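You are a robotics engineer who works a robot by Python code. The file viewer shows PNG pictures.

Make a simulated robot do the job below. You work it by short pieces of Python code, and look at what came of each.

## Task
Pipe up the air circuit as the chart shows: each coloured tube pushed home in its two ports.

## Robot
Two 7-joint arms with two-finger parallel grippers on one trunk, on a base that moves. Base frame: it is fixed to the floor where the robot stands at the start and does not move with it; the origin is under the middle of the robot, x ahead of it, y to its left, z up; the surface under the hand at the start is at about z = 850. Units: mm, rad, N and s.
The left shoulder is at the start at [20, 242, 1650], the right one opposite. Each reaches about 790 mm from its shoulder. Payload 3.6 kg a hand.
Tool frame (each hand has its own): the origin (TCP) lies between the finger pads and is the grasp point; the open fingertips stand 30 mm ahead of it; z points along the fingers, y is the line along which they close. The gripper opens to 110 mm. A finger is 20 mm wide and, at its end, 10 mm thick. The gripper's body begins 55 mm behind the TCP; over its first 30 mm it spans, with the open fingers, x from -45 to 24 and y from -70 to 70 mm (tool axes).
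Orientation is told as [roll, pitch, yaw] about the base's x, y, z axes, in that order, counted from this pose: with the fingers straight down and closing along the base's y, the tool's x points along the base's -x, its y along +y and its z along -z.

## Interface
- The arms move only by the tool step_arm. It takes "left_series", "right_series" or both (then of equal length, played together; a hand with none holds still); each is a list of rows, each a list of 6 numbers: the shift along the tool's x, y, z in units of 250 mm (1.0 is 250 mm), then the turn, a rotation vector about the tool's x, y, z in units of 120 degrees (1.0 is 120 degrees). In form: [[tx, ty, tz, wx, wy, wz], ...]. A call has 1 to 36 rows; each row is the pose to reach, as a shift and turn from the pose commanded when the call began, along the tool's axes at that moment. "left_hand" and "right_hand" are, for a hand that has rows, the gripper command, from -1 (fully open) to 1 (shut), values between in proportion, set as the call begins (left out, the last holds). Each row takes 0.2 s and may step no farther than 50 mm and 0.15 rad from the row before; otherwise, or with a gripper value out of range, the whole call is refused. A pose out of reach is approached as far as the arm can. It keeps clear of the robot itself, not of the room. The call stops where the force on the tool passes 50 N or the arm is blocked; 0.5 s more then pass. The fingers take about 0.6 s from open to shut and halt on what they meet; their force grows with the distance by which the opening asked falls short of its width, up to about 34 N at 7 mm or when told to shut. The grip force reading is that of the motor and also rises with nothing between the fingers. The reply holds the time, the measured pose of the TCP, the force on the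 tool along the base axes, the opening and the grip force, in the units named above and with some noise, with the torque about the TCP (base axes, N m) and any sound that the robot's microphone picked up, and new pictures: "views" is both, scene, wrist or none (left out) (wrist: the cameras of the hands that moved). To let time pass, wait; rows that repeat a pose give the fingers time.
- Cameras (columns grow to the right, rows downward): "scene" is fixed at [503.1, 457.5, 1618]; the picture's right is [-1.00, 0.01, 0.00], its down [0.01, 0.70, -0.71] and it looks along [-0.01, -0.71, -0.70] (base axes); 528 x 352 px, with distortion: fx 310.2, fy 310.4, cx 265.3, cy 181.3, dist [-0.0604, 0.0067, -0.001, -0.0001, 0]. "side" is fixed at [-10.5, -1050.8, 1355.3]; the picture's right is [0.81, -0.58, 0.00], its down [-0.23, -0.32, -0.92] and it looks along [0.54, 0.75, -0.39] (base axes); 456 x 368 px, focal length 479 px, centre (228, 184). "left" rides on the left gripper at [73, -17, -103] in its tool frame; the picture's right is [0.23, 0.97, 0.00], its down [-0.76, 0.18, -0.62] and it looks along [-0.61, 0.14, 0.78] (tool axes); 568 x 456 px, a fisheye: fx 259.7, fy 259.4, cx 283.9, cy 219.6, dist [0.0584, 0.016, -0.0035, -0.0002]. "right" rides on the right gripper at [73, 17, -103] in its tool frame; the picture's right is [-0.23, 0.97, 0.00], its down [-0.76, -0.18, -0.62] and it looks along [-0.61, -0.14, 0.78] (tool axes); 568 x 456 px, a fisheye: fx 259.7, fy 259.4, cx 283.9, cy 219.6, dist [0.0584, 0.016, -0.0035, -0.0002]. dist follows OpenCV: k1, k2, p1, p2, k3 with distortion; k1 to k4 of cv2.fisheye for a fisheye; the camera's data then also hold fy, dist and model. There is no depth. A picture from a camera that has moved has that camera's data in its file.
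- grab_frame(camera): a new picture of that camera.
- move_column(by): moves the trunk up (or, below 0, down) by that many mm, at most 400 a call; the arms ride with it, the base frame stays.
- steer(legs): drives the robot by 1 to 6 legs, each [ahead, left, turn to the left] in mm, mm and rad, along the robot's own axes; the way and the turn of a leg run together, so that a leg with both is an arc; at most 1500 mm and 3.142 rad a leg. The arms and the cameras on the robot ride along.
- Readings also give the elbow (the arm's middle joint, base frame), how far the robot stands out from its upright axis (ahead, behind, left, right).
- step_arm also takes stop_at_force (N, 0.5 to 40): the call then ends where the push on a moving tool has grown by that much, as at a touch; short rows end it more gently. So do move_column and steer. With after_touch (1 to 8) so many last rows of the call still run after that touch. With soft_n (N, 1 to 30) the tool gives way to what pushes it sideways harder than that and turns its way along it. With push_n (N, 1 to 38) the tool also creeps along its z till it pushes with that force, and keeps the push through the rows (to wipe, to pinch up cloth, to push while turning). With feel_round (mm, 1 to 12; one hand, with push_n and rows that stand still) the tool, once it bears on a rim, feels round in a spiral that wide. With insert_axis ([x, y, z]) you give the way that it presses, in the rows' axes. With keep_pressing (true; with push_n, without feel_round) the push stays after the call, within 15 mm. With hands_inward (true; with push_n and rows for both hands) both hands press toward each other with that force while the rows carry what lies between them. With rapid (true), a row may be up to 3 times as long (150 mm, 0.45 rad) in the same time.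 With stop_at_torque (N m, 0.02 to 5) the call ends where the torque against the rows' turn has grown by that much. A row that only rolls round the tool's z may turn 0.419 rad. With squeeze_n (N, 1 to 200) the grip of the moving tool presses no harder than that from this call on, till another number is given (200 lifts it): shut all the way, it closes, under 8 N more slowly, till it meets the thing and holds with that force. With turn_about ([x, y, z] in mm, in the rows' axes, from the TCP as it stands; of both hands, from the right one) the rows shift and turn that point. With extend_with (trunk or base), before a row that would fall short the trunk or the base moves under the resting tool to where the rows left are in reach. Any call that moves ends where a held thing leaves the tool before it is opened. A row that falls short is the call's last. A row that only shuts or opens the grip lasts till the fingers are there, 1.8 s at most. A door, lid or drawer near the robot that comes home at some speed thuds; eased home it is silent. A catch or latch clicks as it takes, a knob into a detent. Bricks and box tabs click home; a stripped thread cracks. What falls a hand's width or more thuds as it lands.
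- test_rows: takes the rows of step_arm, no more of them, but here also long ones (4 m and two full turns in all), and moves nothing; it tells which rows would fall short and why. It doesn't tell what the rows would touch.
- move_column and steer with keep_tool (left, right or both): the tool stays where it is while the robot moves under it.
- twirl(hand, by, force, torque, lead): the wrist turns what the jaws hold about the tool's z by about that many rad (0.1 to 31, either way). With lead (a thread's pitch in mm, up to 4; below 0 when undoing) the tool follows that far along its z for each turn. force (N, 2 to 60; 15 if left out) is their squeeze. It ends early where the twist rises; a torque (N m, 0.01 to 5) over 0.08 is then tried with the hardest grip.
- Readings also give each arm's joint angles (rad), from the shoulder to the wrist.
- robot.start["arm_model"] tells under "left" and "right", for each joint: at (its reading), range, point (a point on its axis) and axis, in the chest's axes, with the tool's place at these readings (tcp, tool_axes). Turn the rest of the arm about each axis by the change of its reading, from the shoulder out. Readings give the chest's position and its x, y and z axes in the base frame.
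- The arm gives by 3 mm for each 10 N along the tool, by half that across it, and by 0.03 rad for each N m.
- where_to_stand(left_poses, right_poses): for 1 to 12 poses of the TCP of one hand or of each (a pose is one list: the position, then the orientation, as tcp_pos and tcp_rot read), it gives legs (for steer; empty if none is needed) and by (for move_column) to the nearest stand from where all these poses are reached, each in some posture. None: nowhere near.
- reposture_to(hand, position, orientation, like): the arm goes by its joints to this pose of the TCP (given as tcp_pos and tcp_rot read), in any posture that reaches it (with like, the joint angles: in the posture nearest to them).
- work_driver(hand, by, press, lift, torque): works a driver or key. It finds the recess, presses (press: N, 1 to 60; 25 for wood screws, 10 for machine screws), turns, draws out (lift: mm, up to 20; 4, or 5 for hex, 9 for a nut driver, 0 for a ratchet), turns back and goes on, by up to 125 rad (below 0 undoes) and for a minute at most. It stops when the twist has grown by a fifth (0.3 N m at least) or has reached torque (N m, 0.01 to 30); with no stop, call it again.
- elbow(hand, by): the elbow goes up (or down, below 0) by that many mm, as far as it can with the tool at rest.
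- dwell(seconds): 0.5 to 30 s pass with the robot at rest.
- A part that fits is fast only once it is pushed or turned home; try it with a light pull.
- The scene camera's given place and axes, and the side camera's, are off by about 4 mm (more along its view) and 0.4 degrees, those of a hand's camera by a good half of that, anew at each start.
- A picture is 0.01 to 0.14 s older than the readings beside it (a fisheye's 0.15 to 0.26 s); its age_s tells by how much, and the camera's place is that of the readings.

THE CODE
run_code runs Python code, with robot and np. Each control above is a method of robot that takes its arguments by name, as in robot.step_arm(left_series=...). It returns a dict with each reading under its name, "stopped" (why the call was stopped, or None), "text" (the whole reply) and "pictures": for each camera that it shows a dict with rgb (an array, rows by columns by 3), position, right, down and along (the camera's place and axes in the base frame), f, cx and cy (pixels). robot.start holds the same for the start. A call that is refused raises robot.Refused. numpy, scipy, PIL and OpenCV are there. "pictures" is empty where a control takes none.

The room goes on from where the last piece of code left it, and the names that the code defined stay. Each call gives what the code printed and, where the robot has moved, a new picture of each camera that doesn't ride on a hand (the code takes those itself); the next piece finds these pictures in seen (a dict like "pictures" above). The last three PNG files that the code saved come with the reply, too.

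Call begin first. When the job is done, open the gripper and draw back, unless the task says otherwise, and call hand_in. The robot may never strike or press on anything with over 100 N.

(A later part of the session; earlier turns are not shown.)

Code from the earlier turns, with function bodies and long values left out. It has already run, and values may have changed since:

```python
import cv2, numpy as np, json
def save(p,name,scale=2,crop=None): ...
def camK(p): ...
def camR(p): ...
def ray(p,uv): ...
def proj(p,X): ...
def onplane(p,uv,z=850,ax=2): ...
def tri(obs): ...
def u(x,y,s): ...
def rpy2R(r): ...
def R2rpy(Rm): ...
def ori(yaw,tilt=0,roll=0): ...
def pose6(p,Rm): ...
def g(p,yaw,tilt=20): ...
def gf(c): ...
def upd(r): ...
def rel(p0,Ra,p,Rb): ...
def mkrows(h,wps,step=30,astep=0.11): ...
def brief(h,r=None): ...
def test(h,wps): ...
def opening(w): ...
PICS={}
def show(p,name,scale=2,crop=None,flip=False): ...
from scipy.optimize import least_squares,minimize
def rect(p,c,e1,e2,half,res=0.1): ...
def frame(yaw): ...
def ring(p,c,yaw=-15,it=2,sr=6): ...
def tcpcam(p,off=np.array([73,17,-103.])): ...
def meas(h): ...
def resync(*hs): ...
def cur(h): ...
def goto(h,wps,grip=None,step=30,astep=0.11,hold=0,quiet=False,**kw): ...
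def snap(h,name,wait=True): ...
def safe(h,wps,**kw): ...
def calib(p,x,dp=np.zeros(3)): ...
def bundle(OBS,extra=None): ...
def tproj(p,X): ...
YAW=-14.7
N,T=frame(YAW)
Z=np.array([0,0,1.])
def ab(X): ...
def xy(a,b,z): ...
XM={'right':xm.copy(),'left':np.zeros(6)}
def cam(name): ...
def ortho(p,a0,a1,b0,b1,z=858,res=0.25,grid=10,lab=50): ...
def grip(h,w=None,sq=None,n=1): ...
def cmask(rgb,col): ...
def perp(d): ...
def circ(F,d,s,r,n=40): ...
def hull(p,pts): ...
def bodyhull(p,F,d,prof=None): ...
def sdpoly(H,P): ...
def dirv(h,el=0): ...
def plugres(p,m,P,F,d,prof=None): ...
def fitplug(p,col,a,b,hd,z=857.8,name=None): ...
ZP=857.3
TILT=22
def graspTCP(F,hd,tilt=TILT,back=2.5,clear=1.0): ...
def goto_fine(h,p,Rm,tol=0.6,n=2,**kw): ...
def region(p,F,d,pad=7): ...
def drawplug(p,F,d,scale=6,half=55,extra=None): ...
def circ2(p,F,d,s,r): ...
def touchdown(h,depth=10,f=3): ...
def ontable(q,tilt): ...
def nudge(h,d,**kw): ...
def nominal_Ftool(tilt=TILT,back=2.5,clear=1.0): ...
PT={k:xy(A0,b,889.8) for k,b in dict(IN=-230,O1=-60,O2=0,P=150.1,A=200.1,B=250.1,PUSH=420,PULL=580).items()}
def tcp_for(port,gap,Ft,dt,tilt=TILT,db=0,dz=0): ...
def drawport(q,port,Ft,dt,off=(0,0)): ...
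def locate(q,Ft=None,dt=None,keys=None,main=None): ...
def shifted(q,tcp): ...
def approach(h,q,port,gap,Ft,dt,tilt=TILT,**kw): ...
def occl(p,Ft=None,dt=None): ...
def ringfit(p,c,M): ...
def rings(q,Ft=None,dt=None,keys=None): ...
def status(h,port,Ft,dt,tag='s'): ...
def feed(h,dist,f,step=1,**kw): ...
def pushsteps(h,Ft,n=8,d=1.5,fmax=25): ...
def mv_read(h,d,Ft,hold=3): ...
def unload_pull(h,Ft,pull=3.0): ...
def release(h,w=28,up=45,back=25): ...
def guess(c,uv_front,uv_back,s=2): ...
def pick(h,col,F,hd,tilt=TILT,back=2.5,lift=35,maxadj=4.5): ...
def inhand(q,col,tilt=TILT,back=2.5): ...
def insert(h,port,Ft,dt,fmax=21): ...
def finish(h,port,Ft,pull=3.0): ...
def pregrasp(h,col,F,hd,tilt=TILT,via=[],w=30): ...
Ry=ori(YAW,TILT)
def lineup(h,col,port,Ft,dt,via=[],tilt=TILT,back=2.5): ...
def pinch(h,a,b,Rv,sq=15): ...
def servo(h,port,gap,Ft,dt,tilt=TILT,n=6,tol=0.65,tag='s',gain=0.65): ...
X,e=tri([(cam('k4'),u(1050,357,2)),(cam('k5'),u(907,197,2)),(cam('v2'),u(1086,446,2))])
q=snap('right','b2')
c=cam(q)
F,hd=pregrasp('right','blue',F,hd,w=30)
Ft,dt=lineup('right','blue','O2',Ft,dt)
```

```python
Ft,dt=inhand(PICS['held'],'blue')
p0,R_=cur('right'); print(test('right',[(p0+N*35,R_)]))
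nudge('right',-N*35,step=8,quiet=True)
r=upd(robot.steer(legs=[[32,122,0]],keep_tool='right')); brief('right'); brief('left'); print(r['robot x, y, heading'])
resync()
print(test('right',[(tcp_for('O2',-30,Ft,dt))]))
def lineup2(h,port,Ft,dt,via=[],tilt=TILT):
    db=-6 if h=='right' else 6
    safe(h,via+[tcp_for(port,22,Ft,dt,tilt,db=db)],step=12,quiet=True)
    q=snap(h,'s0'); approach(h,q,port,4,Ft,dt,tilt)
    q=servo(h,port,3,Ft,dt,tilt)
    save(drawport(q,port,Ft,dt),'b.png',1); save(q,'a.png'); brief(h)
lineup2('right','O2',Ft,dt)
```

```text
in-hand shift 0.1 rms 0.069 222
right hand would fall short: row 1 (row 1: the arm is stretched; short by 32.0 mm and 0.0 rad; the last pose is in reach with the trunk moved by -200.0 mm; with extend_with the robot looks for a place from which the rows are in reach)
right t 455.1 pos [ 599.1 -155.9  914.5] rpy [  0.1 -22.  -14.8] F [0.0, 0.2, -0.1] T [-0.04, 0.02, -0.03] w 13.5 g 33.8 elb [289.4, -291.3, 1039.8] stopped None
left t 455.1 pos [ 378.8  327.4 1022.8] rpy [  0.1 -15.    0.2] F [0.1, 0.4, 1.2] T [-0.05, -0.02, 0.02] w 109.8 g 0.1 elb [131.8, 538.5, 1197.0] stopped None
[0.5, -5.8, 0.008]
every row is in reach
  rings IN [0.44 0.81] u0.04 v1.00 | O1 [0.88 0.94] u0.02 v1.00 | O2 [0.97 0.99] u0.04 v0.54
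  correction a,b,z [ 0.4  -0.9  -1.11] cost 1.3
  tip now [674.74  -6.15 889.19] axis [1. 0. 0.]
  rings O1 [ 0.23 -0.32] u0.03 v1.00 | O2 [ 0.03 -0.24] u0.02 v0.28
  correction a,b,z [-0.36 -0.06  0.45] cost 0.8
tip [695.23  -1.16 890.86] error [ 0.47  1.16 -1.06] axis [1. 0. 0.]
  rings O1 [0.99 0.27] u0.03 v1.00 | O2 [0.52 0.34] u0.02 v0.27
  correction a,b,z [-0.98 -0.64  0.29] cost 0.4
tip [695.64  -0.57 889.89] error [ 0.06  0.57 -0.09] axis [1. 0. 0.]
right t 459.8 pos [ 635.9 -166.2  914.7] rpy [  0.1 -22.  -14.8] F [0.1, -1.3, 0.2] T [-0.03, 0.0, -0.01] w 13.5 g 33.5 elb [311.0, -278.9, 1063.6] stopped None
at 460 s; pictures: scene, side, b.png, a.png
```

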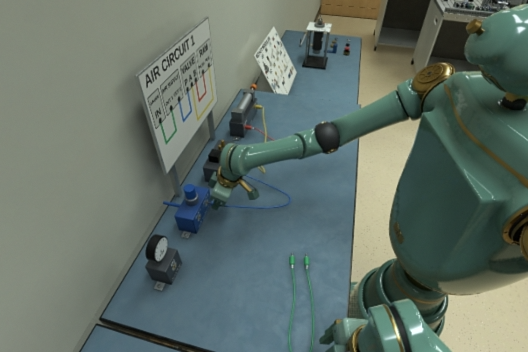

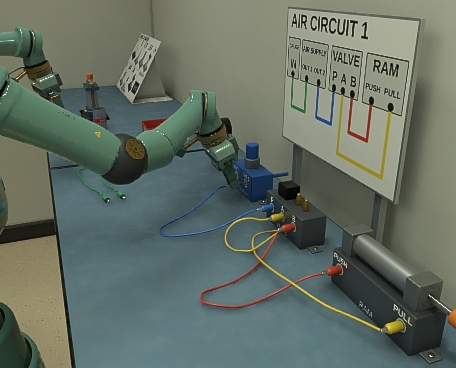

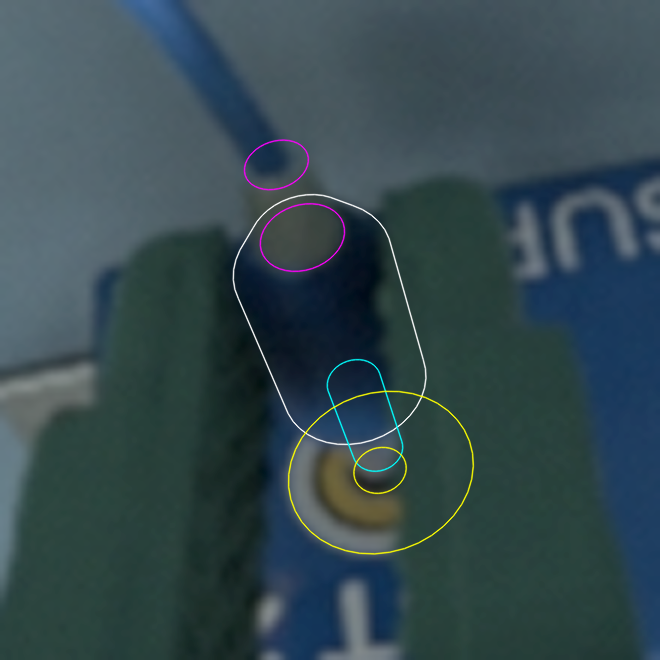

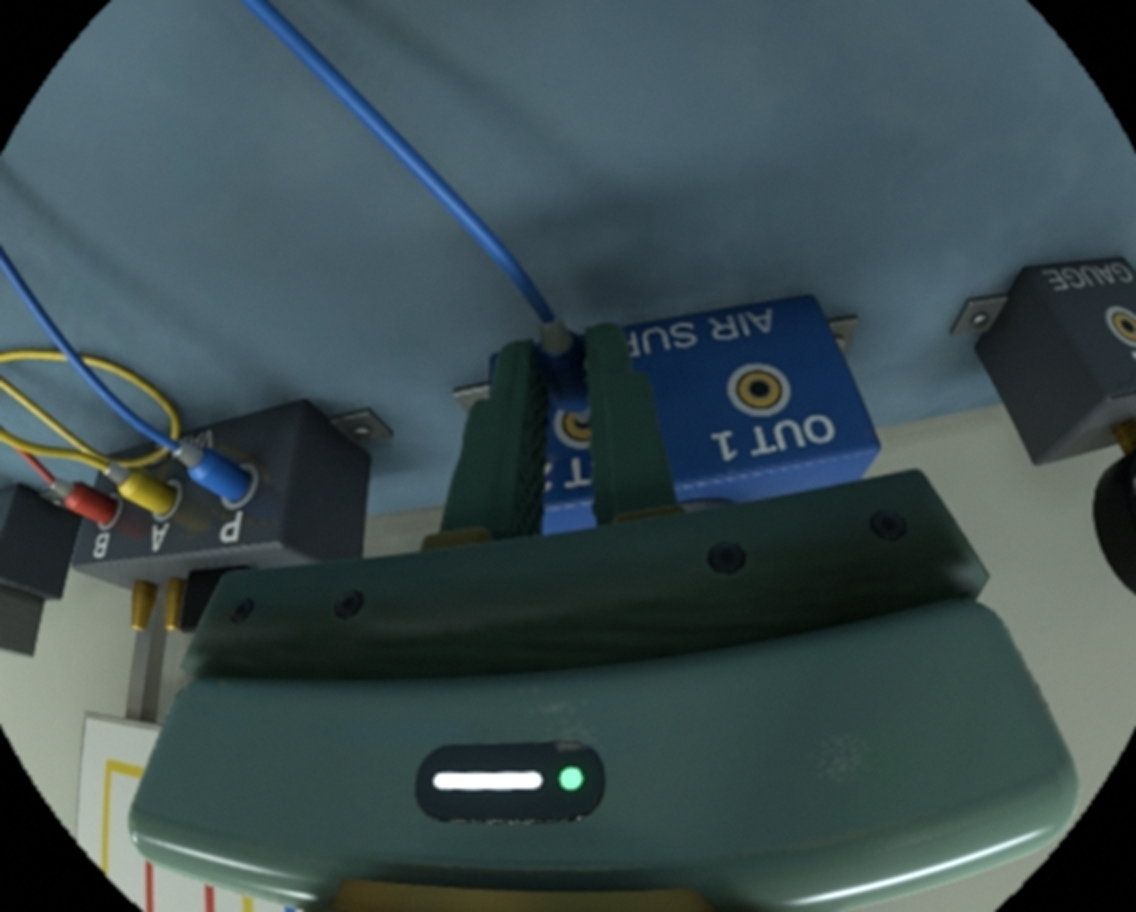

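```python
q=servo('right','O2',3,Ft,dt)
if np.hypot(*q['err'][1:])<0.8: insert('right','O2',Ft,dt)
```

```text
rings O1 [0.97 0.29] u0.03 v1.00 | O2 [0.51 0.35] u0.02 v0.27
  correction a,b,z [-0.94 -0.63  0.25] cost 0.3
tip [695.67  -0.55 889.86] error [ 0.03  0.55 -0.06] axis [1. 0. 0.]
right t 464.1 pos [ 647.  -170.8  915.5] rpy [  0.3 -21.3 -14.5] F [-1.2, 1.9, -1.9] T [0.08, 0.09, 0.09] w 13.5 g 34.1 elb [317.2, -274.9, 1073.7] stopped stopped in row 16 (right hand): the force on the tool changed by as much as was asked; the commanded pose now lies on the row's line, as far along as the tool got
   >> right joints allow a turn about the tool's z of: [2.269, -4.363]
   >> stopped in row 16 (right hand): the force on the tool changed by as much as was asked; the commanded pose now lies on the row's line, as far along as the tool got
   resync [ 648.69 -170.36  913.8 ]
  rings O1 [1.7  0.21] u0.03 v1.00
  correction a,b,z [ 0.33 -1.73 -0.42] cost 0.7
front face [692.75  -0.08 889.31] gap to port face 6.0 force abz [-1.52 -1.46 -3.5 ] T [0.1, 0.13, 0.09] w 13.5 reading [691.98   0.91 890.3 ]
0 face(read) [691.93   0.91 890.28] cam [692.36   1.84 889.64] F [-5.28 -1.61 -1.2 ] T [0.08, 0.16, 0.04] w 13.5 []
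1 face(read) [692.39   0.96 890.31] cam [693.72   1.08 889.42] F [-9.37 -0.64 -1.3 ] T [0.03, 0.18, 0.06] w 13.5 []
2 face(read) [692.96   0.2  889.79] cam [693.71  -0.28 889.65] F [-12.33   1.48  -1.5 ] T [0.06, 0.31, -0.05] w 13.5 []
3 face(read) [695.75  -0.08 889.34] cam [697.11   0.36 889.19] F [-9.64  1.49 -0.3 ] T [0.08, 0.26, -0.03] w 13.5 []
4 face(read) [696.09   0.04 889.34] cam [695.62   0.23 889.79] F [-10.73  -0.7   -0.7 ] T [0.08, 0.24, 0.0] w 13.5 []
5 face(read) [698.02  -0.34 890.89] cam [696.91   0.4  889.5 ] F [-10.97  -0.43  -2.2 ] T [0.07, 0.29, 0.0] w 13.5 ['heard: snap']
6 face(read) [697.99  -0.42 890.9 ] cam [697.55   0.08 890.02] F [-17.05   0.03  -0.6 ] T [0.06, 0.41, -0.05] w 13.5 []
7 face(read) [697.94  -0.28 890.83] cam [697.81   0.18 890.13] F [-19.44  -0.79  -2.1 ] T [0.09, 0.45, -0.04] w 13.5 []
8 face(read) [697.94  -0.4  890.86] cam [698.54   0.53 889.55] F [-25.84   1.2   -0.5 ] T [0.07, 0.48, -0.03] w 13.5 []
  rings O1 [0.9 0.7] u0.03 v1.00
  correction a,b,z [-0.46 -0.69 -0.32] cost 0.6
front face [698.09  -0.15 889.33] gap to port face 0.6 force abz [-25.45   1.51  -0.2 ] T [0.1, 0.53, -0.01] w 13.5 reading [698.04  -0.43 890.86]
at 475 s; pictures: scene, side, b.png
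```

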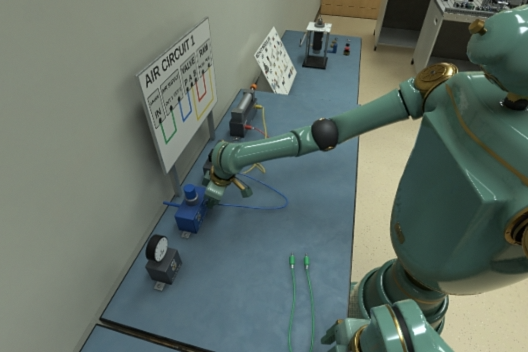

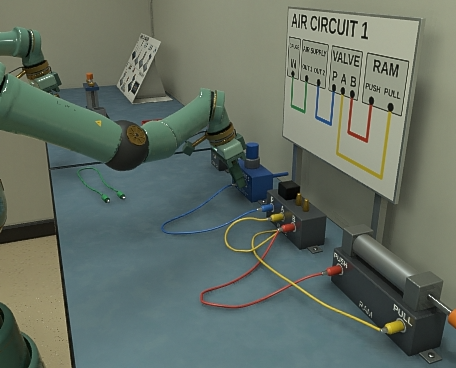

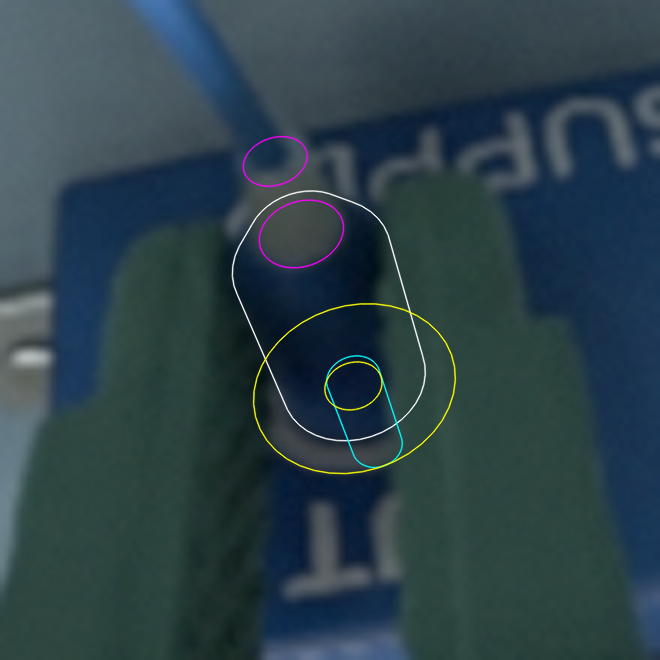

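```python
finish('right','O2',Ft); resync('right')
safe('right',[(xy(610,0,985),Ry),(xy(480,150,1060),Ry),(np.array([340,-330,1080.]),ori(0,15))],quiet=True); brief('right')
def gp(F,hd): return pose6(*graspTCP(F,hd))
Ftn,dtn=nominal_Ftool()
poses=[gp(np.array([378,4,ZP]),-92),gp(np.array([417,0,ZP]),-92),pose6(*tcp_for('IN',-30,Ftn,dtn)),pose6(*tcp_for('O1',-30,Ftn,dtn))]
print(robot.where_to_stand(left_poses=poses)['text'])
save(gf('scene'),'b.png',3)
```

```text
face(read) [698.02  -0.42 890.84] cam [697.63  -0.45 889.7 ] F [-10.44   1.6   -1.7 ] w 13.5 []
  face(read) [698.    -0.43 890.7 ] cam [698.04   0.27 889.77] F [ 0.74 -1.12 -0.9 ] w 13.5 []
  face(read) [698.03  -0.29 890.69] cam [699.45   1.26 889.99] F [ 4.55 -0.78 -1.8 ] w 13.5 []
  face(read) [698.05  -0.42 890.75] cam [697.61   0.68 888.73] F [-3.58  0.53 -3.7 ] w 13.5 []
right t 480.2 pos [ 653.  -171.4  916.5] rpy [ -0.1 -22.1 -14.4] F [0.1, -0.3, 0.0] T [-0.02, -0.01, -0.01] w 27.7 g 0.1 elb [320.9, -272.7, 1077.2] stopped None
   >> right joints allow a turn about the tool's z of: [2.269, -4.363]
   err [ 1.28 -1.74 -2.7 ] [-0.51 -0.7  -0.07]
   err [-3.3   4.11  0.9 ] [ 0.11  0.1  -0.09]
right t 485.8 pos [ 336.6 -325.5 1083.4] rpy [  0.1 -14.9  -0.1] F [0.1, -0.5, 0.1] T [0.01, 0.03, -0.01] w 27.7 g 0.1 elb [119.0, -547.0, 1193.7] stopped None
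   >> right joints allow a turn about the tool's z of: [1.222, -5.061]
legs: [[75.0, 0.0, 0.0], [0.0, 0.0, -0.524]]
by: 0.0
at 486 s; pictures: scene, side, b.png
```

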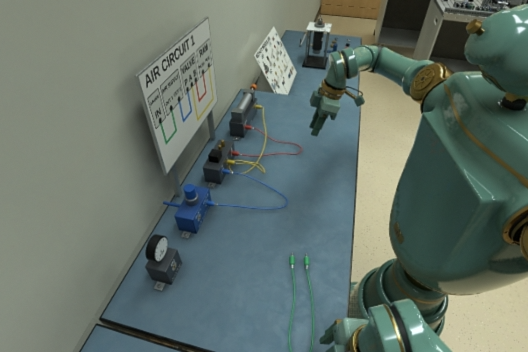

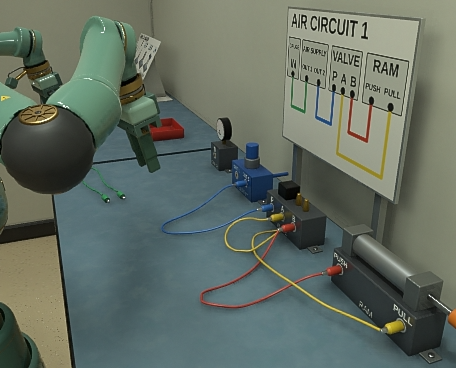

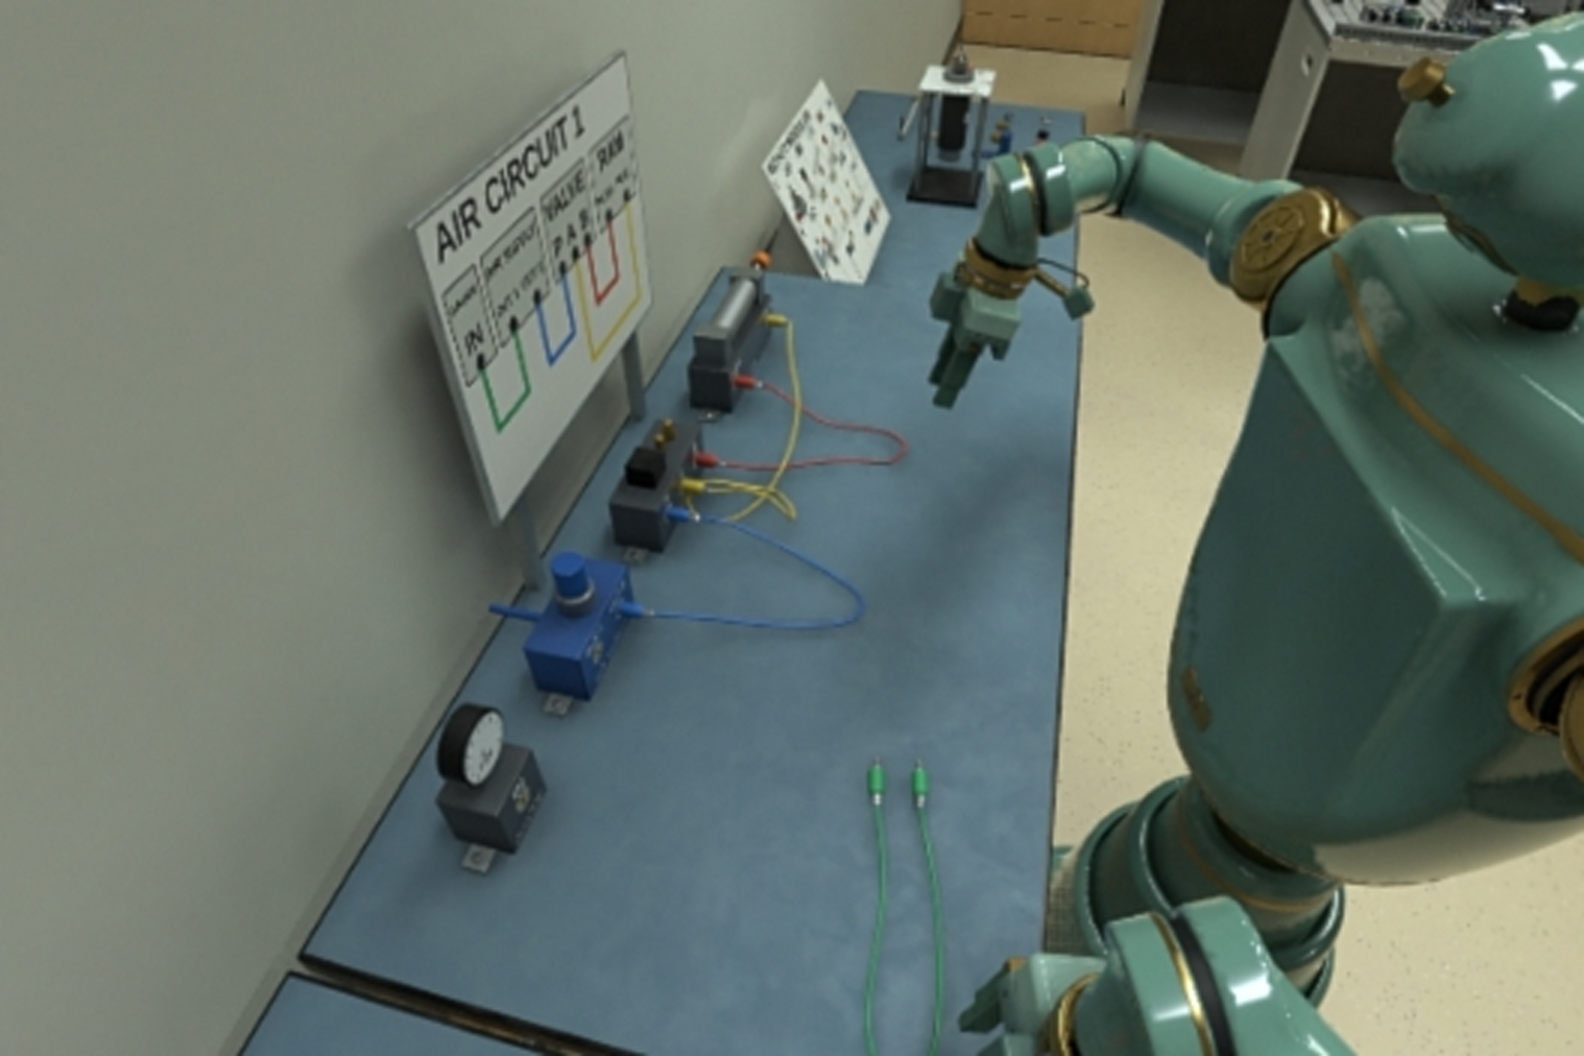

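```python
r=upd(robot.steer(legs=[[-21,-77,0],[0,0,-0.47]])); brief('left'); brief('right'); print(r['robot x, y, heading'],r['left_joint angles'])
resync()
print(robot.where_to_stand(left_poses=poses)['text'])
q=snap('left','L0'); save(q,'a.png')
```

```text
left t 488.4 pos [ 468.1   42.3 1021.9] rpy [  0.2 -15.  -26.6] F [1.5, 0.3, 0.5] T [0.02, 0.04, 0.01] w 109.8 g 0.0 elb [344.1, 342.2, 1196.3] stopped None
right t 488.4 pos [ 134.9 -522.2 1081.6] rpy [  0.1 -14.9 -27.2] F [-1.2, 0.1, 0.2] T [0.0, 0.0, 0.01] w 27.7 g 0.0 elb [-161.3, -622.7, 1190.4] stopped None
[-24.3, -83.1, -0.466] [0.92, 1.358, -0.899, 2.332, 1.754, -1.763, 1.471]
legs: [[75.0, 0.0, 0.0]]
by: 0.0
at 489 s; pictures: scene, side, a.png
```

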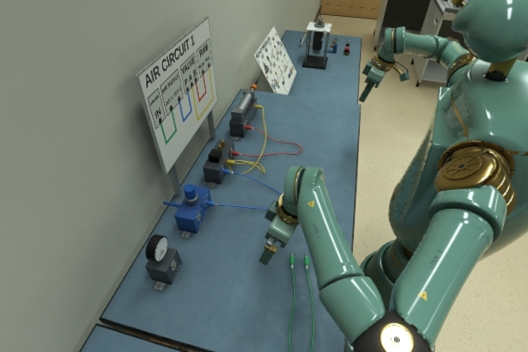

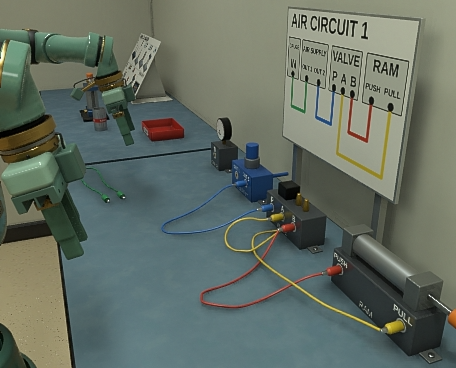

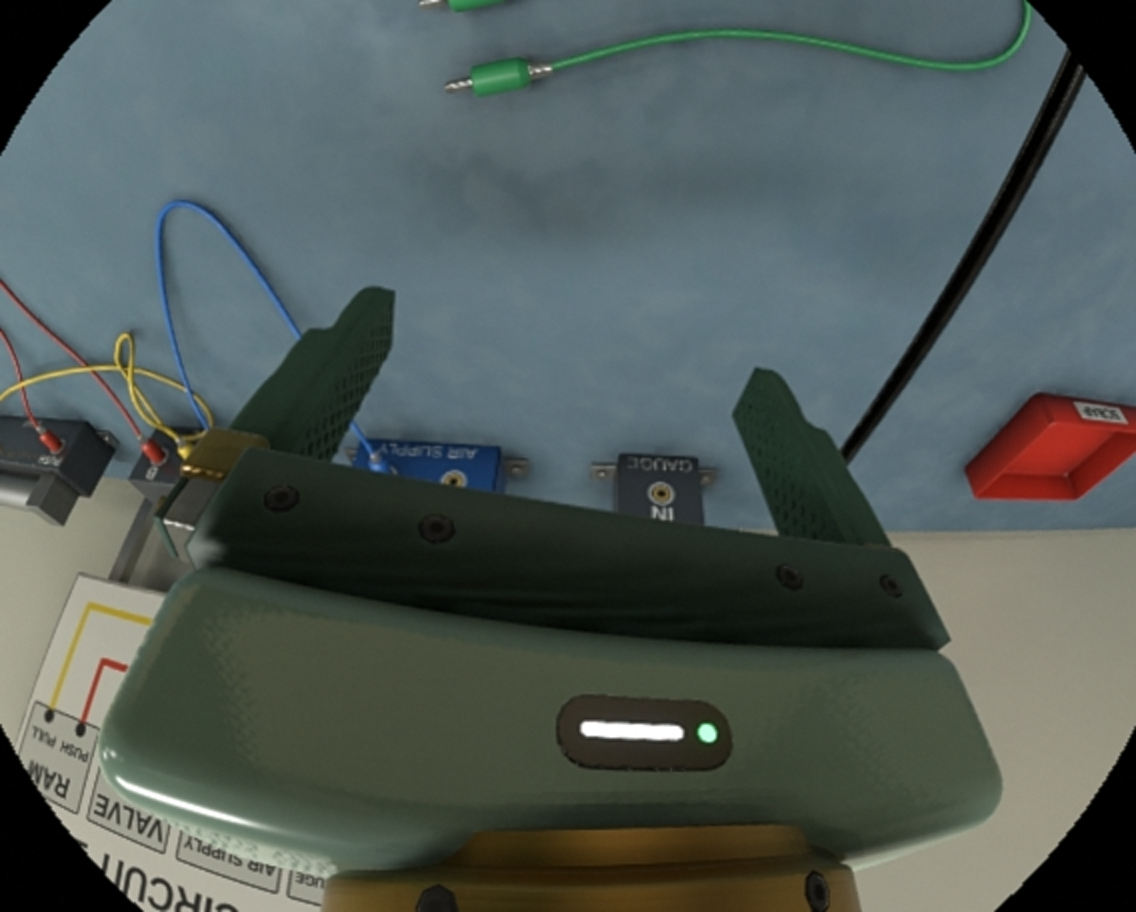

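```python
for k in ('IN','O1'):
    for g_ in (-16,-30): print(k,g_,test('left',[tcp_for(k,g_,Ftn,dtn)]))
print(test('left',[graspTCP(np.array([378,4,ZP]),-92)]),test('left',[graspTCP(np.array([417,0,ZP]),-92)]))
views={'L1':(xy(600,-145,935),ori(YAW,30)),'L2':(xy(615,-205,945),ori(YAW-35,25)),'L3':(xy(610,-120,930),ori(YAW+25,38)),'L4':(xy(630,-150,975),ori(YAW,12)),'L5':(xy(630,-235,920),ori(YAW,25))}
ims=[]
for k,v in views.items():
    t=test('left',[v]); print(k,t)
    if 'every row' in t:
        goto('left',[v],quiet=True); q=snap('left',k); rings(q); ims.append(q['rgb'])
while len(ims)<6: ims.append(ims[0]*0)
save(np.vstack([np.hstack(ims[:3]),np.hstack(ims[3:6])]),'a.png',1)
save(PICS['L1'],'b.png',6,(140,125,430,255))
```

```text
IN -16 every row is in reach
IN -30 every row is in reach
O1 -16 every row is in reach
O1 -30 every row is in reach
every row is in reach every row is in reach
L1 every row is in reach
  rings IN [-0.36 -3.15] u0.05 v1.00
L2 every row is in reach
   err [1.61 2.07 2.46] [-0.18 -0.02 -0.02]
  rings IN [-0.89 -1.5 ] u0.06 v0.95 | O1 [-5.02 -1.99] u0.08 v1.00
L3 every row is in reach
  rings IN [ 2.72 -2.57] u0.08 v1.00 | O1 [-1.27 -2.65] u0.05 v0.47
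L4 every row is in reach
  rings IN [ 1.35 -4.34] u0.09 v0.86
L5 every row is in reach
  rings IN [ 0.7  -4.25] u0.05 v1.00 | O1 [-1.98 -4.23] u0.04 v1.00
at 501 s; pictures: scene, side, a.png, b.png
```

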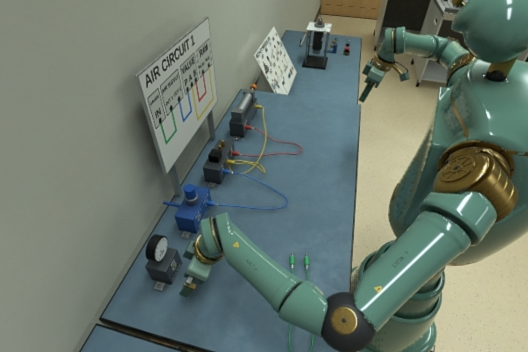

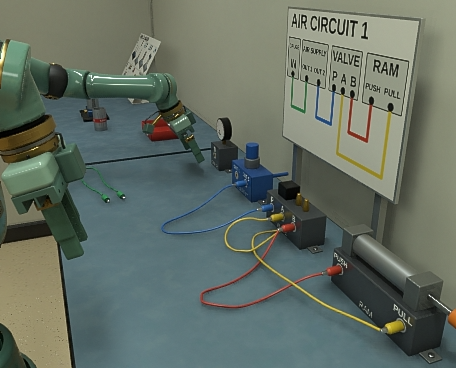

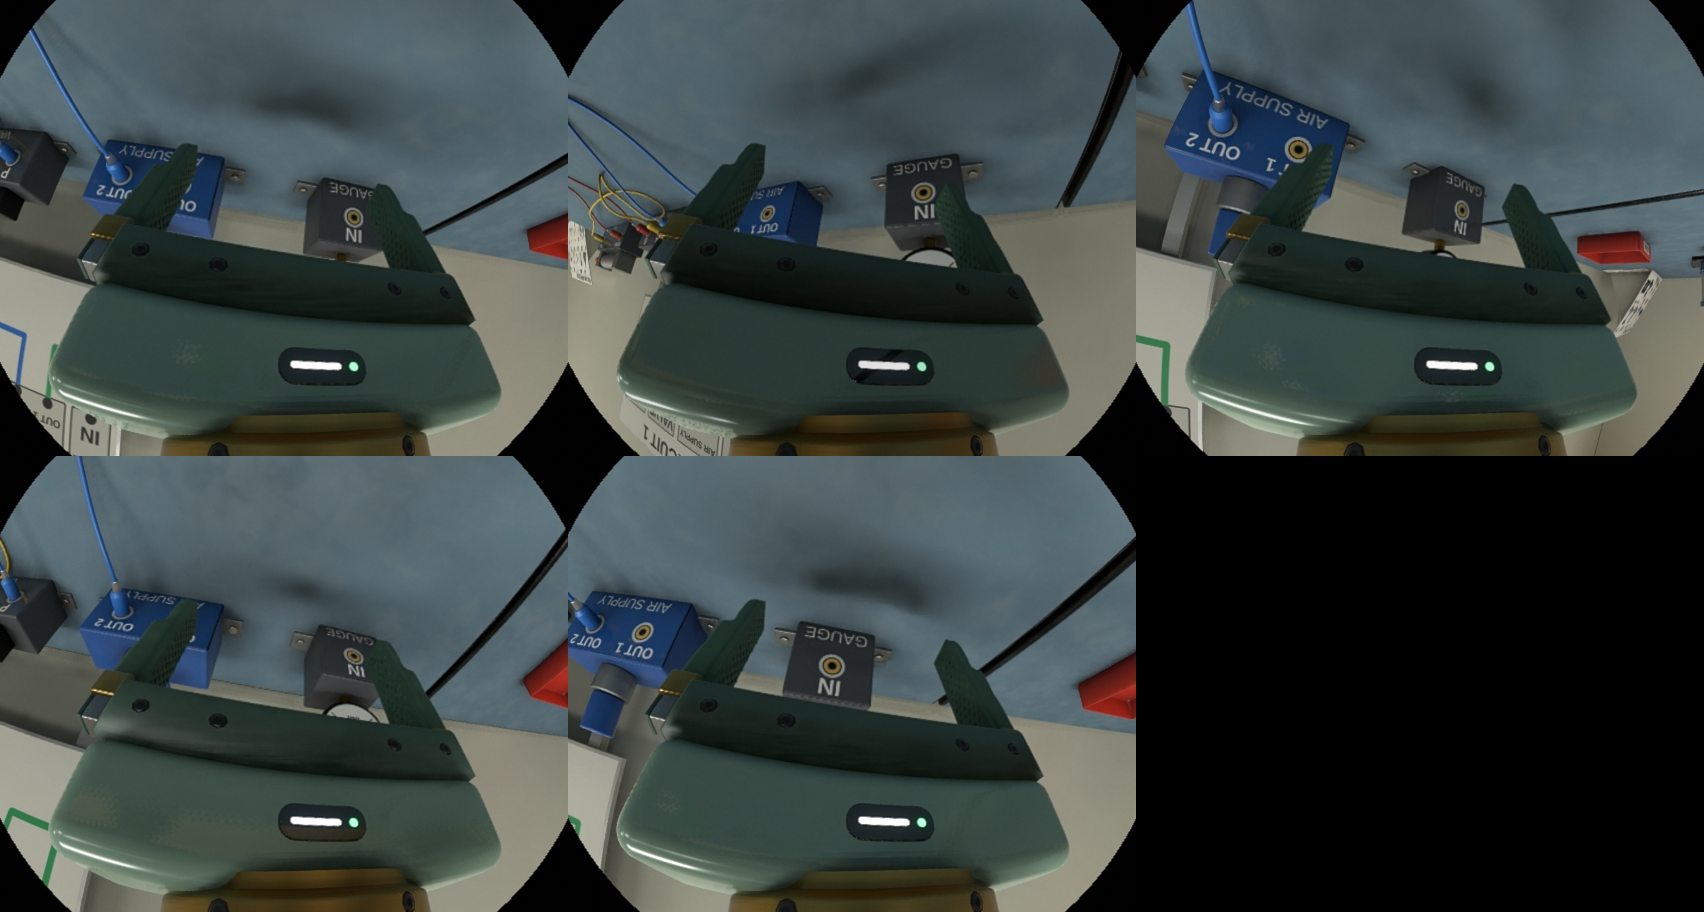

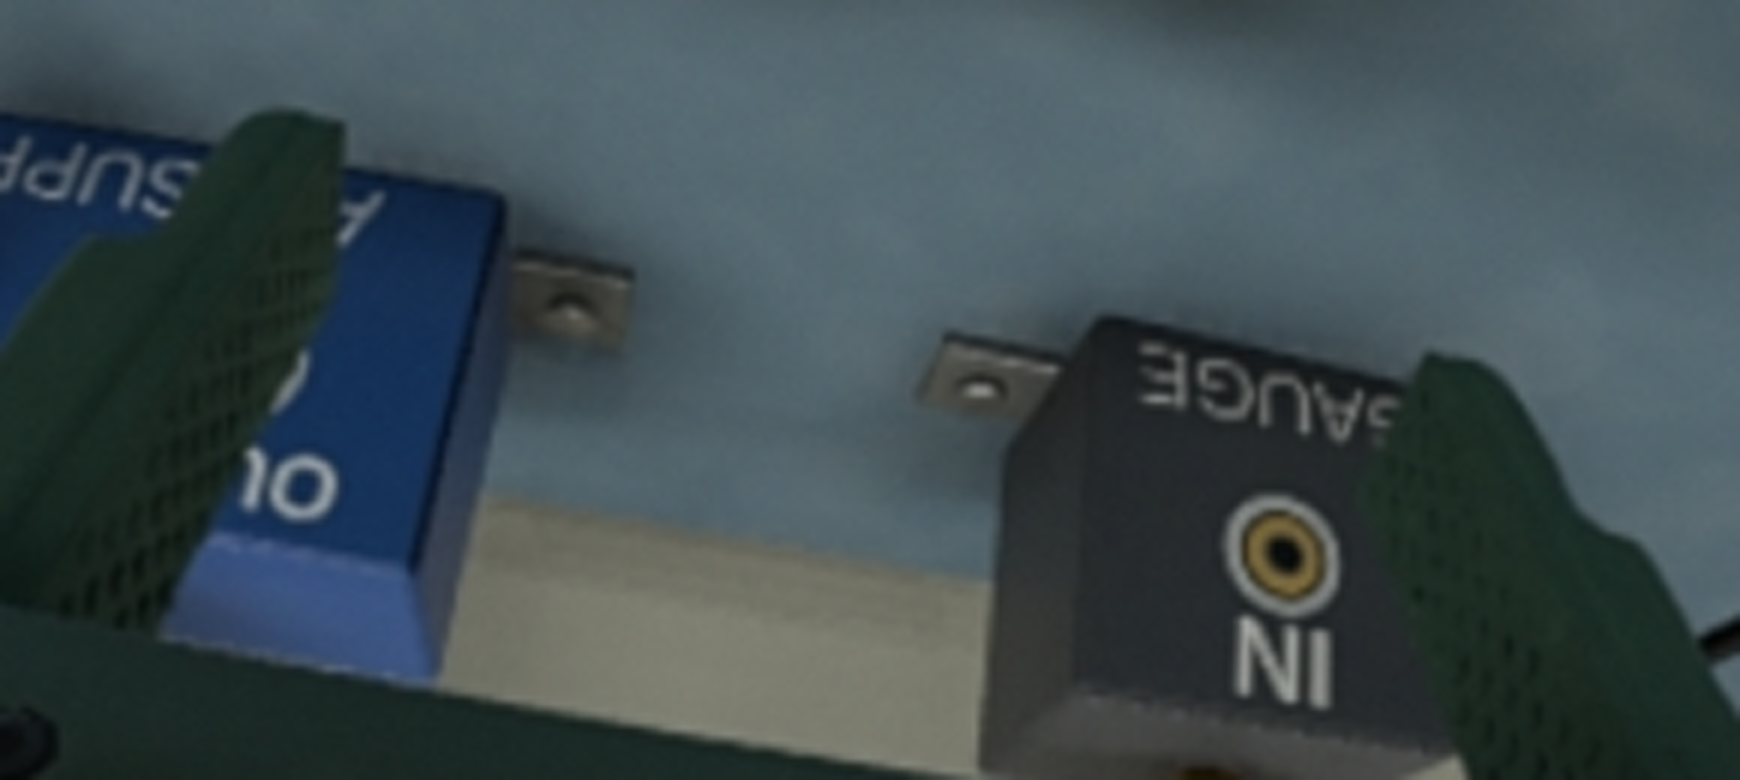

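```python
XM['left']=np.zeros(6); OL=[]
for v in views:
    q=PICS[v]; p=cam(q)
    for k,r_ in rings(q).items():
        OL.append((v,k,proj(p,PT[k]+T*r_[0][0]+Z*r_[0][1])))
fc=np.array([[10,-54.9,30],[-10,-54.9,30],[10,54.9,30],[-10,54.9,30]]); fuv=np.array([[196.7,145.1],[195.4,175.4],[377.6,183.6],[365.9,207.4]]); fw=np.array([.6,1.5,.6,.7])[:,None]
vs=list(views)
def f(x):
    D=x[10:].reshape(-1,3); r=[x[:3]/2.0,x[3:6]/0.004,x[6:9]/np.array([1.,1,.7]),[x[9]/1.0],D.ravel()/0.7]
    for v,k,px in OL:
        P=PT[k]+x[6:9]+(T*x[9] if k=='IN' else 0); r.append((proj(calib(PICS[v],x,D[vs.index(v)]),P)-px)/0.25)
    r.append(((tproj(calib(PICS['L1'],x),fc)-fuv)/fw).ravel())
    return np.concatenate(r)
s=least_squares(f,np.zeros(10+3*len(vs))); x=s.x; cov=np.linalg.pinv(s.jac.T@s.jac)
print(x[:3],np.degrees(x[3:6]),'sd',np.sqrt(np.diag(cov))[:3],'world shift',x[6:10],'cost',2*s.cost,len(s.fun)-len(x)); print(tproj(calib(PICS['L1'],x),fc)-fuv); print(x[10:].reshape(-1,3))
XM['left']=x[:6].copy()
for v in views: rings(PICS[v])
```

```text
rings IN [-0.36 -3.15] u0.05 v1.00
  rings IN [-0.89 -1.5 ] u0.06 v0.95 | O1 [-5.02 -1.99] u0.08 v1.00
  rings IN [ 2.72 -2.57] u0.08 v1.00 | O1 [-1.27 -2.65] u0.05 v0.47
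  rings IN [ 1.35 -4.34] u0.09 v0.86
  rings IN [ 0.7  -4.25] u0.05 v1.00 | O1 [-1.98 -4.23] u0.04 v1.00
[ 0.45 -2.26 -1.44] [-0.02 -0.22 -0.05] sd [0.44 0.51 0.52] world shift [ 0.57 -0.4  -1.78  1.91] cost 36.80653799845314 24
[[ 0.28 -0.45]
 [-0.03 -0.57]
 [ 0.01 -0.84]
 [-0.8   0.63]]
[[ 0.18 -0.91  0.03]
 [-0.65 -1.07 -0.19]
 [-0.97  0.99 -0.02]
 [ 0.63  0.78  0.89]
 [ 0.52  0.4   1.06]]
  rings IN [ 1.31 -1.73] u0.05 v1.00
  rings IN [ 0.7  -0.88] u0.05 v0.96 | O1 [-2.04 -0.89] u0.07 v1.00
  rings IN [ 4.88 -0.8 ] u0.07 v1.00 | O1 [ 0.97 -1.03] u0.05 v0.50
  rings IN [ 3.3  -2.58] u0.09 v0.87
  rings IN [ 2.74 -2.8 ] u0.04 v1.00 | O1 [ 0.55 -2.67] u0.04 v1.00
at 501 s; pictures: none, as the robot has not moved
```

```python
def f(x):
    D=x[10:].reshape(-1,3); r=[x[:3]/2.0,x[3:6]/0.004,x[6:9]/3,[x[9]/0.3],D.ravel()/0.8]
    for v,k,px in OL:
        P=PT[k]+x[6:9]+(T*x[9] if k=='IN' else 0); r.append((proj(calib(PICS[v],x,D[vs.index(v)]),P)-px)/0.25)
    r.append(((tproj(calib(PICS['L1'],x),fc)-fuv)/fw).ravel())
    return np.concatenate(r)
s=least_squares(f,np.zeros(10+3*len(vs))); x=s.x; cov=np.linalg.pinv(s.jac.T@s.jac)
print(x[:3],np.degrees(x[3:6]),'sd',np.sqrt(np.diag(cov))[:3],'world shift abz',ab(x[6:9]),x[9],'cost',2*s.cost,len(s.fun)-len(x)); print(tproj(calib(PICS['L1'],x),fc)-fuv); print(x[10:].reshape(-1,3))
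XM['left']=x[:6].copy()
for v in views: locate(PICS[v])
safe('left',[(xy(520,-170,970),ori(-50,15)),(xy(400,-135,940),ori(-92,15))],grip=opening(30),quiet=True); brief('left')
q=snap('left','g1'); save(q,'a.png'); c=cam(q)
F,hd,i1=fitplug(c,'green',403,-106,-92,ZP); Fn,hn,i2=fitplug(c,'green',364,-99,-92,ZP); save(np.hstack([i1,i2]),'b.png',1)
```

```text
[ 0.32 -2.27 -1.38] [-0.03 -0.13 -0.05] sd [0.45 0.53 0.53] world shift abz [ 2.49  1.23 -3.57] 0.21133387269669554 cost 23.91338985950478 24
[[ 0.19 -0.18]
 [-0.12 -0.27]
 [ 0.03 -0.58]
 [-0.78  0.91]]
[[ 0.02 -1.11 -0.43]
 [-0.4  -0.25 -0.41]
 [-1.39  0.03 -0.64]
 [ 0.95  0.5   1.12]
 [ 0.67  0.96  0.61]]
  rings IN [ 1.29 -2.07] u0.05 v1.00
  correction a,b,z [-0.04 -0.96  1.7 ] cost 7.0
  rings IN [ 0.67 -1.18] u0.05 v0.95 | O1 [-2.03 -1.35] u0.07 v1.00
  correction a,b,z [-1.62 -0.5   2.06] cost 13.8
  rings IN [ 4.88 -1.17] u0.07 v1.00 | O1 [ 0.96 -1.29] u0.05 v0.51
  correction a,b,z [-3.1  -0.89  2.39] cost 14.3
  rings IN [ 3.21 -3.01] u0.09 v0.87
  correction a,b,z [ 0.37 -3.08  2.  ] cost 11.8
  rings IN [ 2.74 -3.11] u0.04 v1.00 | O1 [ 0.57 -2.99] u0.05 v1.00
  correction a,b,z [-1.28 -2.24  3.51] cost 20.9
   err [ 1.22 -0.04  3.26] [-0.02 -0.11 -0.16]
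left t 504.2 pos [422.9  28.5 943.5] rpy [  0.1 -15.  -92.2] F [0.1, 0.1, -0.2] T [-0.02, 0.0, -0.02] w 30.7 g 0.1 elb [324.7, 345.3, 1166.1] stopped None
   >> left joints allow a turn about the tool's z of: [3.142, -2.793]
plug green a,b,heading [ 406.25 -107.02  -93.79] rms 0.123
plug green a,b,heading [367.81 -99.71 -94.54] rms 0.118
at 505 s; pictures: scene, side, a.png, b.png
```

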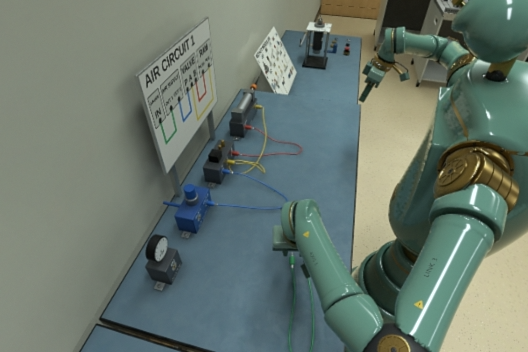

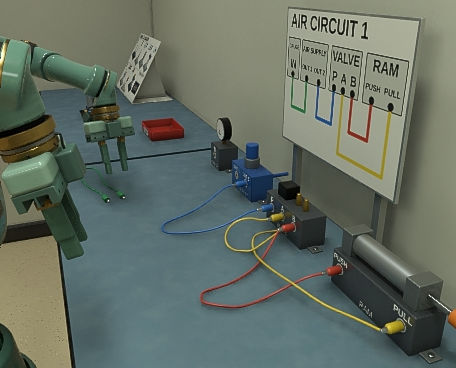

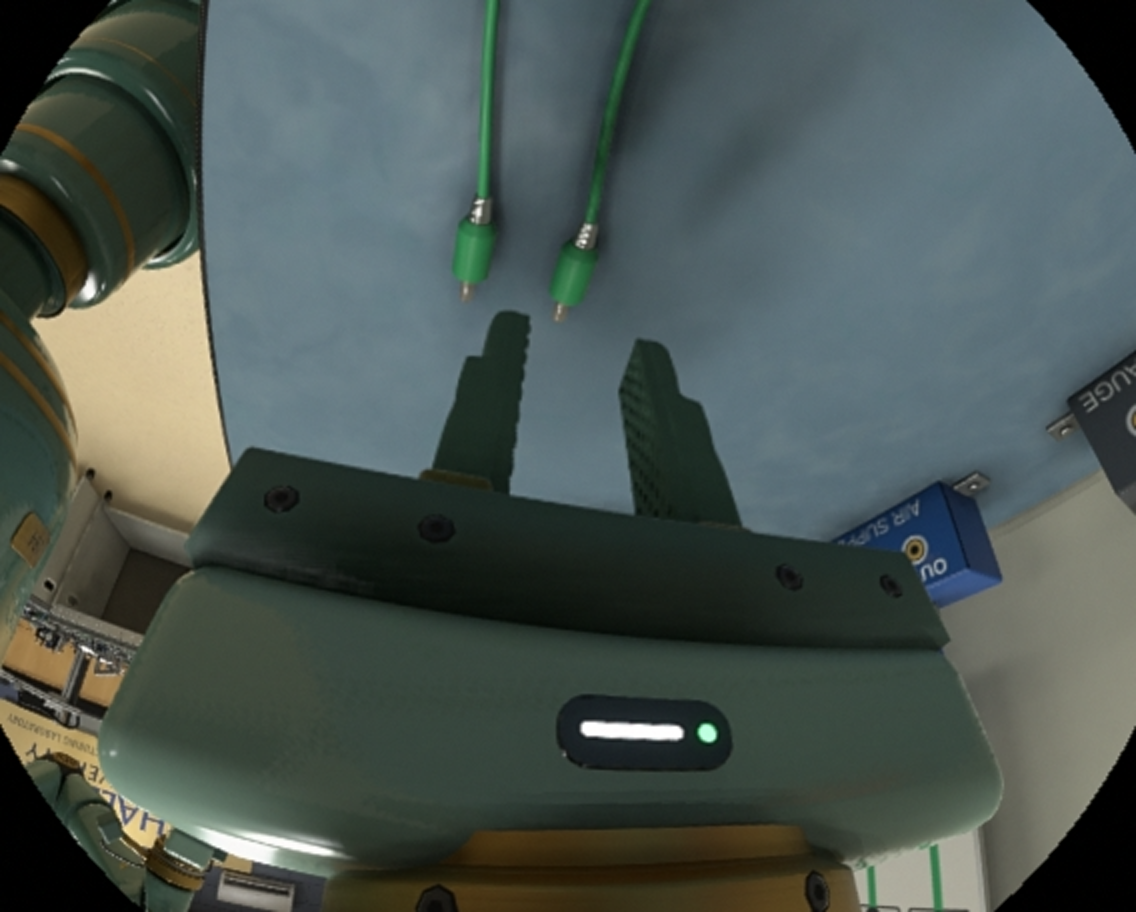

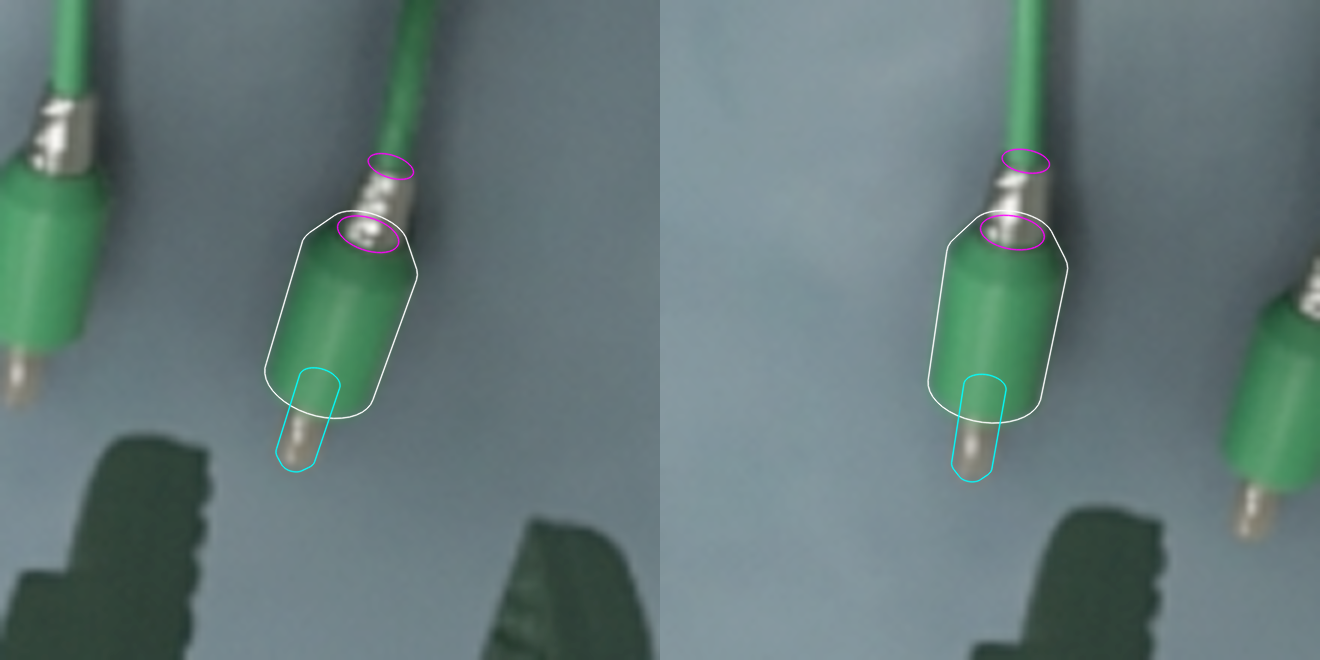

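```python
BIAS={'right':np.zeros(3),'left':-x[6:9].copy()}
def gf(c):
    p=robot.grab_frame(camera=c)['pictures'][c]
    if c in BIAS: p=dict(p); p['position']=p['position']+BIAS[c]
    return p
_cm=cmask
def cmask(rgb,col):
    if col!='green': return _cm(rgb,col)
    f=rgb.astype(np.float32)+4; r,g,b=f[...,0],f[...,1],f[...,2]
    return np.clip(((g-np.maximum(r,b))/(r+g+b)-0.01)/0.11,0,1)
def fitplug(p,col,a,b,hd,z=857.3,name=None):
    M=cmask(p['rgb'],col); O=occl(p); x=np.array([a,b,hd],float)
    for pad in (12,6,5):
        P=region(p,xy(x[0],x[1],z),dirv(x[2]),pad); P=P[O[P[:,1].astype(int),P[:,0].astype(int)]==0]; m=M[P[:,1].astype(int),P[:,0].astype(int)]
        fn=lambda x:plugres(p,m,P,xy(x[0],x[1],z),dirv(x[2]))
        s=least_squares(fn,x,x_scale=[1,1,3],jac=lambda x:np.stack([(fn(x+e)-fn(x-e))/(2*np.abs(e).sum()) for e in np.diag([.2,.2,.6])],1)); x=s.x
    F,d=xy(x[0],x[1],z),dirv(x[2]); print('plug',col,'a,b,heading',x,'rms',round(float(np.sqrt(np.mean(s.fun**2))),3))
    im=drawplug(p,F,d)
    if name: save(im,name,1)
    return F,x[2],im
resync('left'); q=snap('left','g1'); F,hd,i1=fitplug(cam(q),'green',404,-106,-93,ZP)
F,hd=pregrasp('left','green',F,hd,w=28); brief('left')
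Ft,dt=pick('left','green',F,hd)
Ft,dt=inhand(PICS['held'],'green')
```

```text
plug green a,b,heading [ 404.58 -105.7   -94.06] rms 0.048
plug green a,b,heading [ 405.04 -103.48  -94.25] rms 0.062
left t 507.2 pos [423.7  20.4 904.6] rpy [  0.1 -21.8 -93.9] F [0.4, -0.4, -0.1] T [-0.01, -0.01, -0.01] w 27.7 g 0.1 elb [318.7, 352.2, 1154.0] stopped None
   err [-2.34  0.46 -1.89] [-0.35 -0.03 -0.25]
left t 509.9 pos [419.8  22.  882. ] rpy [ -0.1 -22.3 -94.4] F [-1.4, 0.9, 1.4] T [0.02, 0.03, 0.0] w 27.7 g 0.4 elb [313.1, 346.9, 1143.0] stopped stopped in row 4 (left hand): the force on the tool changed by as much as was asked; the commanded pose now lies on the row's line, as far along as the tool got
   >> left joints allow a turn about the tool's z of: [2.793, -3.142]
   >> stopped in row 4 (left hand): the force on the tool changed by as much as was asked; the commanded pose now lies on the row's line, as far along as the tool got
   resync [417.82  22.35 884.14]
touch at [ 397.68 -126.72  883.94] [-1.0, 0.8, 1.1]
z corr -2.98
plug green a,b,heading [ 404.11 -107.59  -93.61] rms 0.178
adjust [ 2.   -3.46  1.3 ] yaw diff 0.8
left t 512.2 pos [425.3  23.5 882. ] rpy [ -0.1 -22.3 -94.4] F [0.3, 0.3, -0.1] T [0.0, 0.01, 0.02] w 13.5 g 34.0 elb [313.2, 348.1, 1144.7] stopped None
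   >> left joints allow a turn about the tool's z of: [2.793, -3.142]
in-hand shift -0.5 rms 0.145 203
at 514 s; pictures: scene, side, b.png, a.png
```

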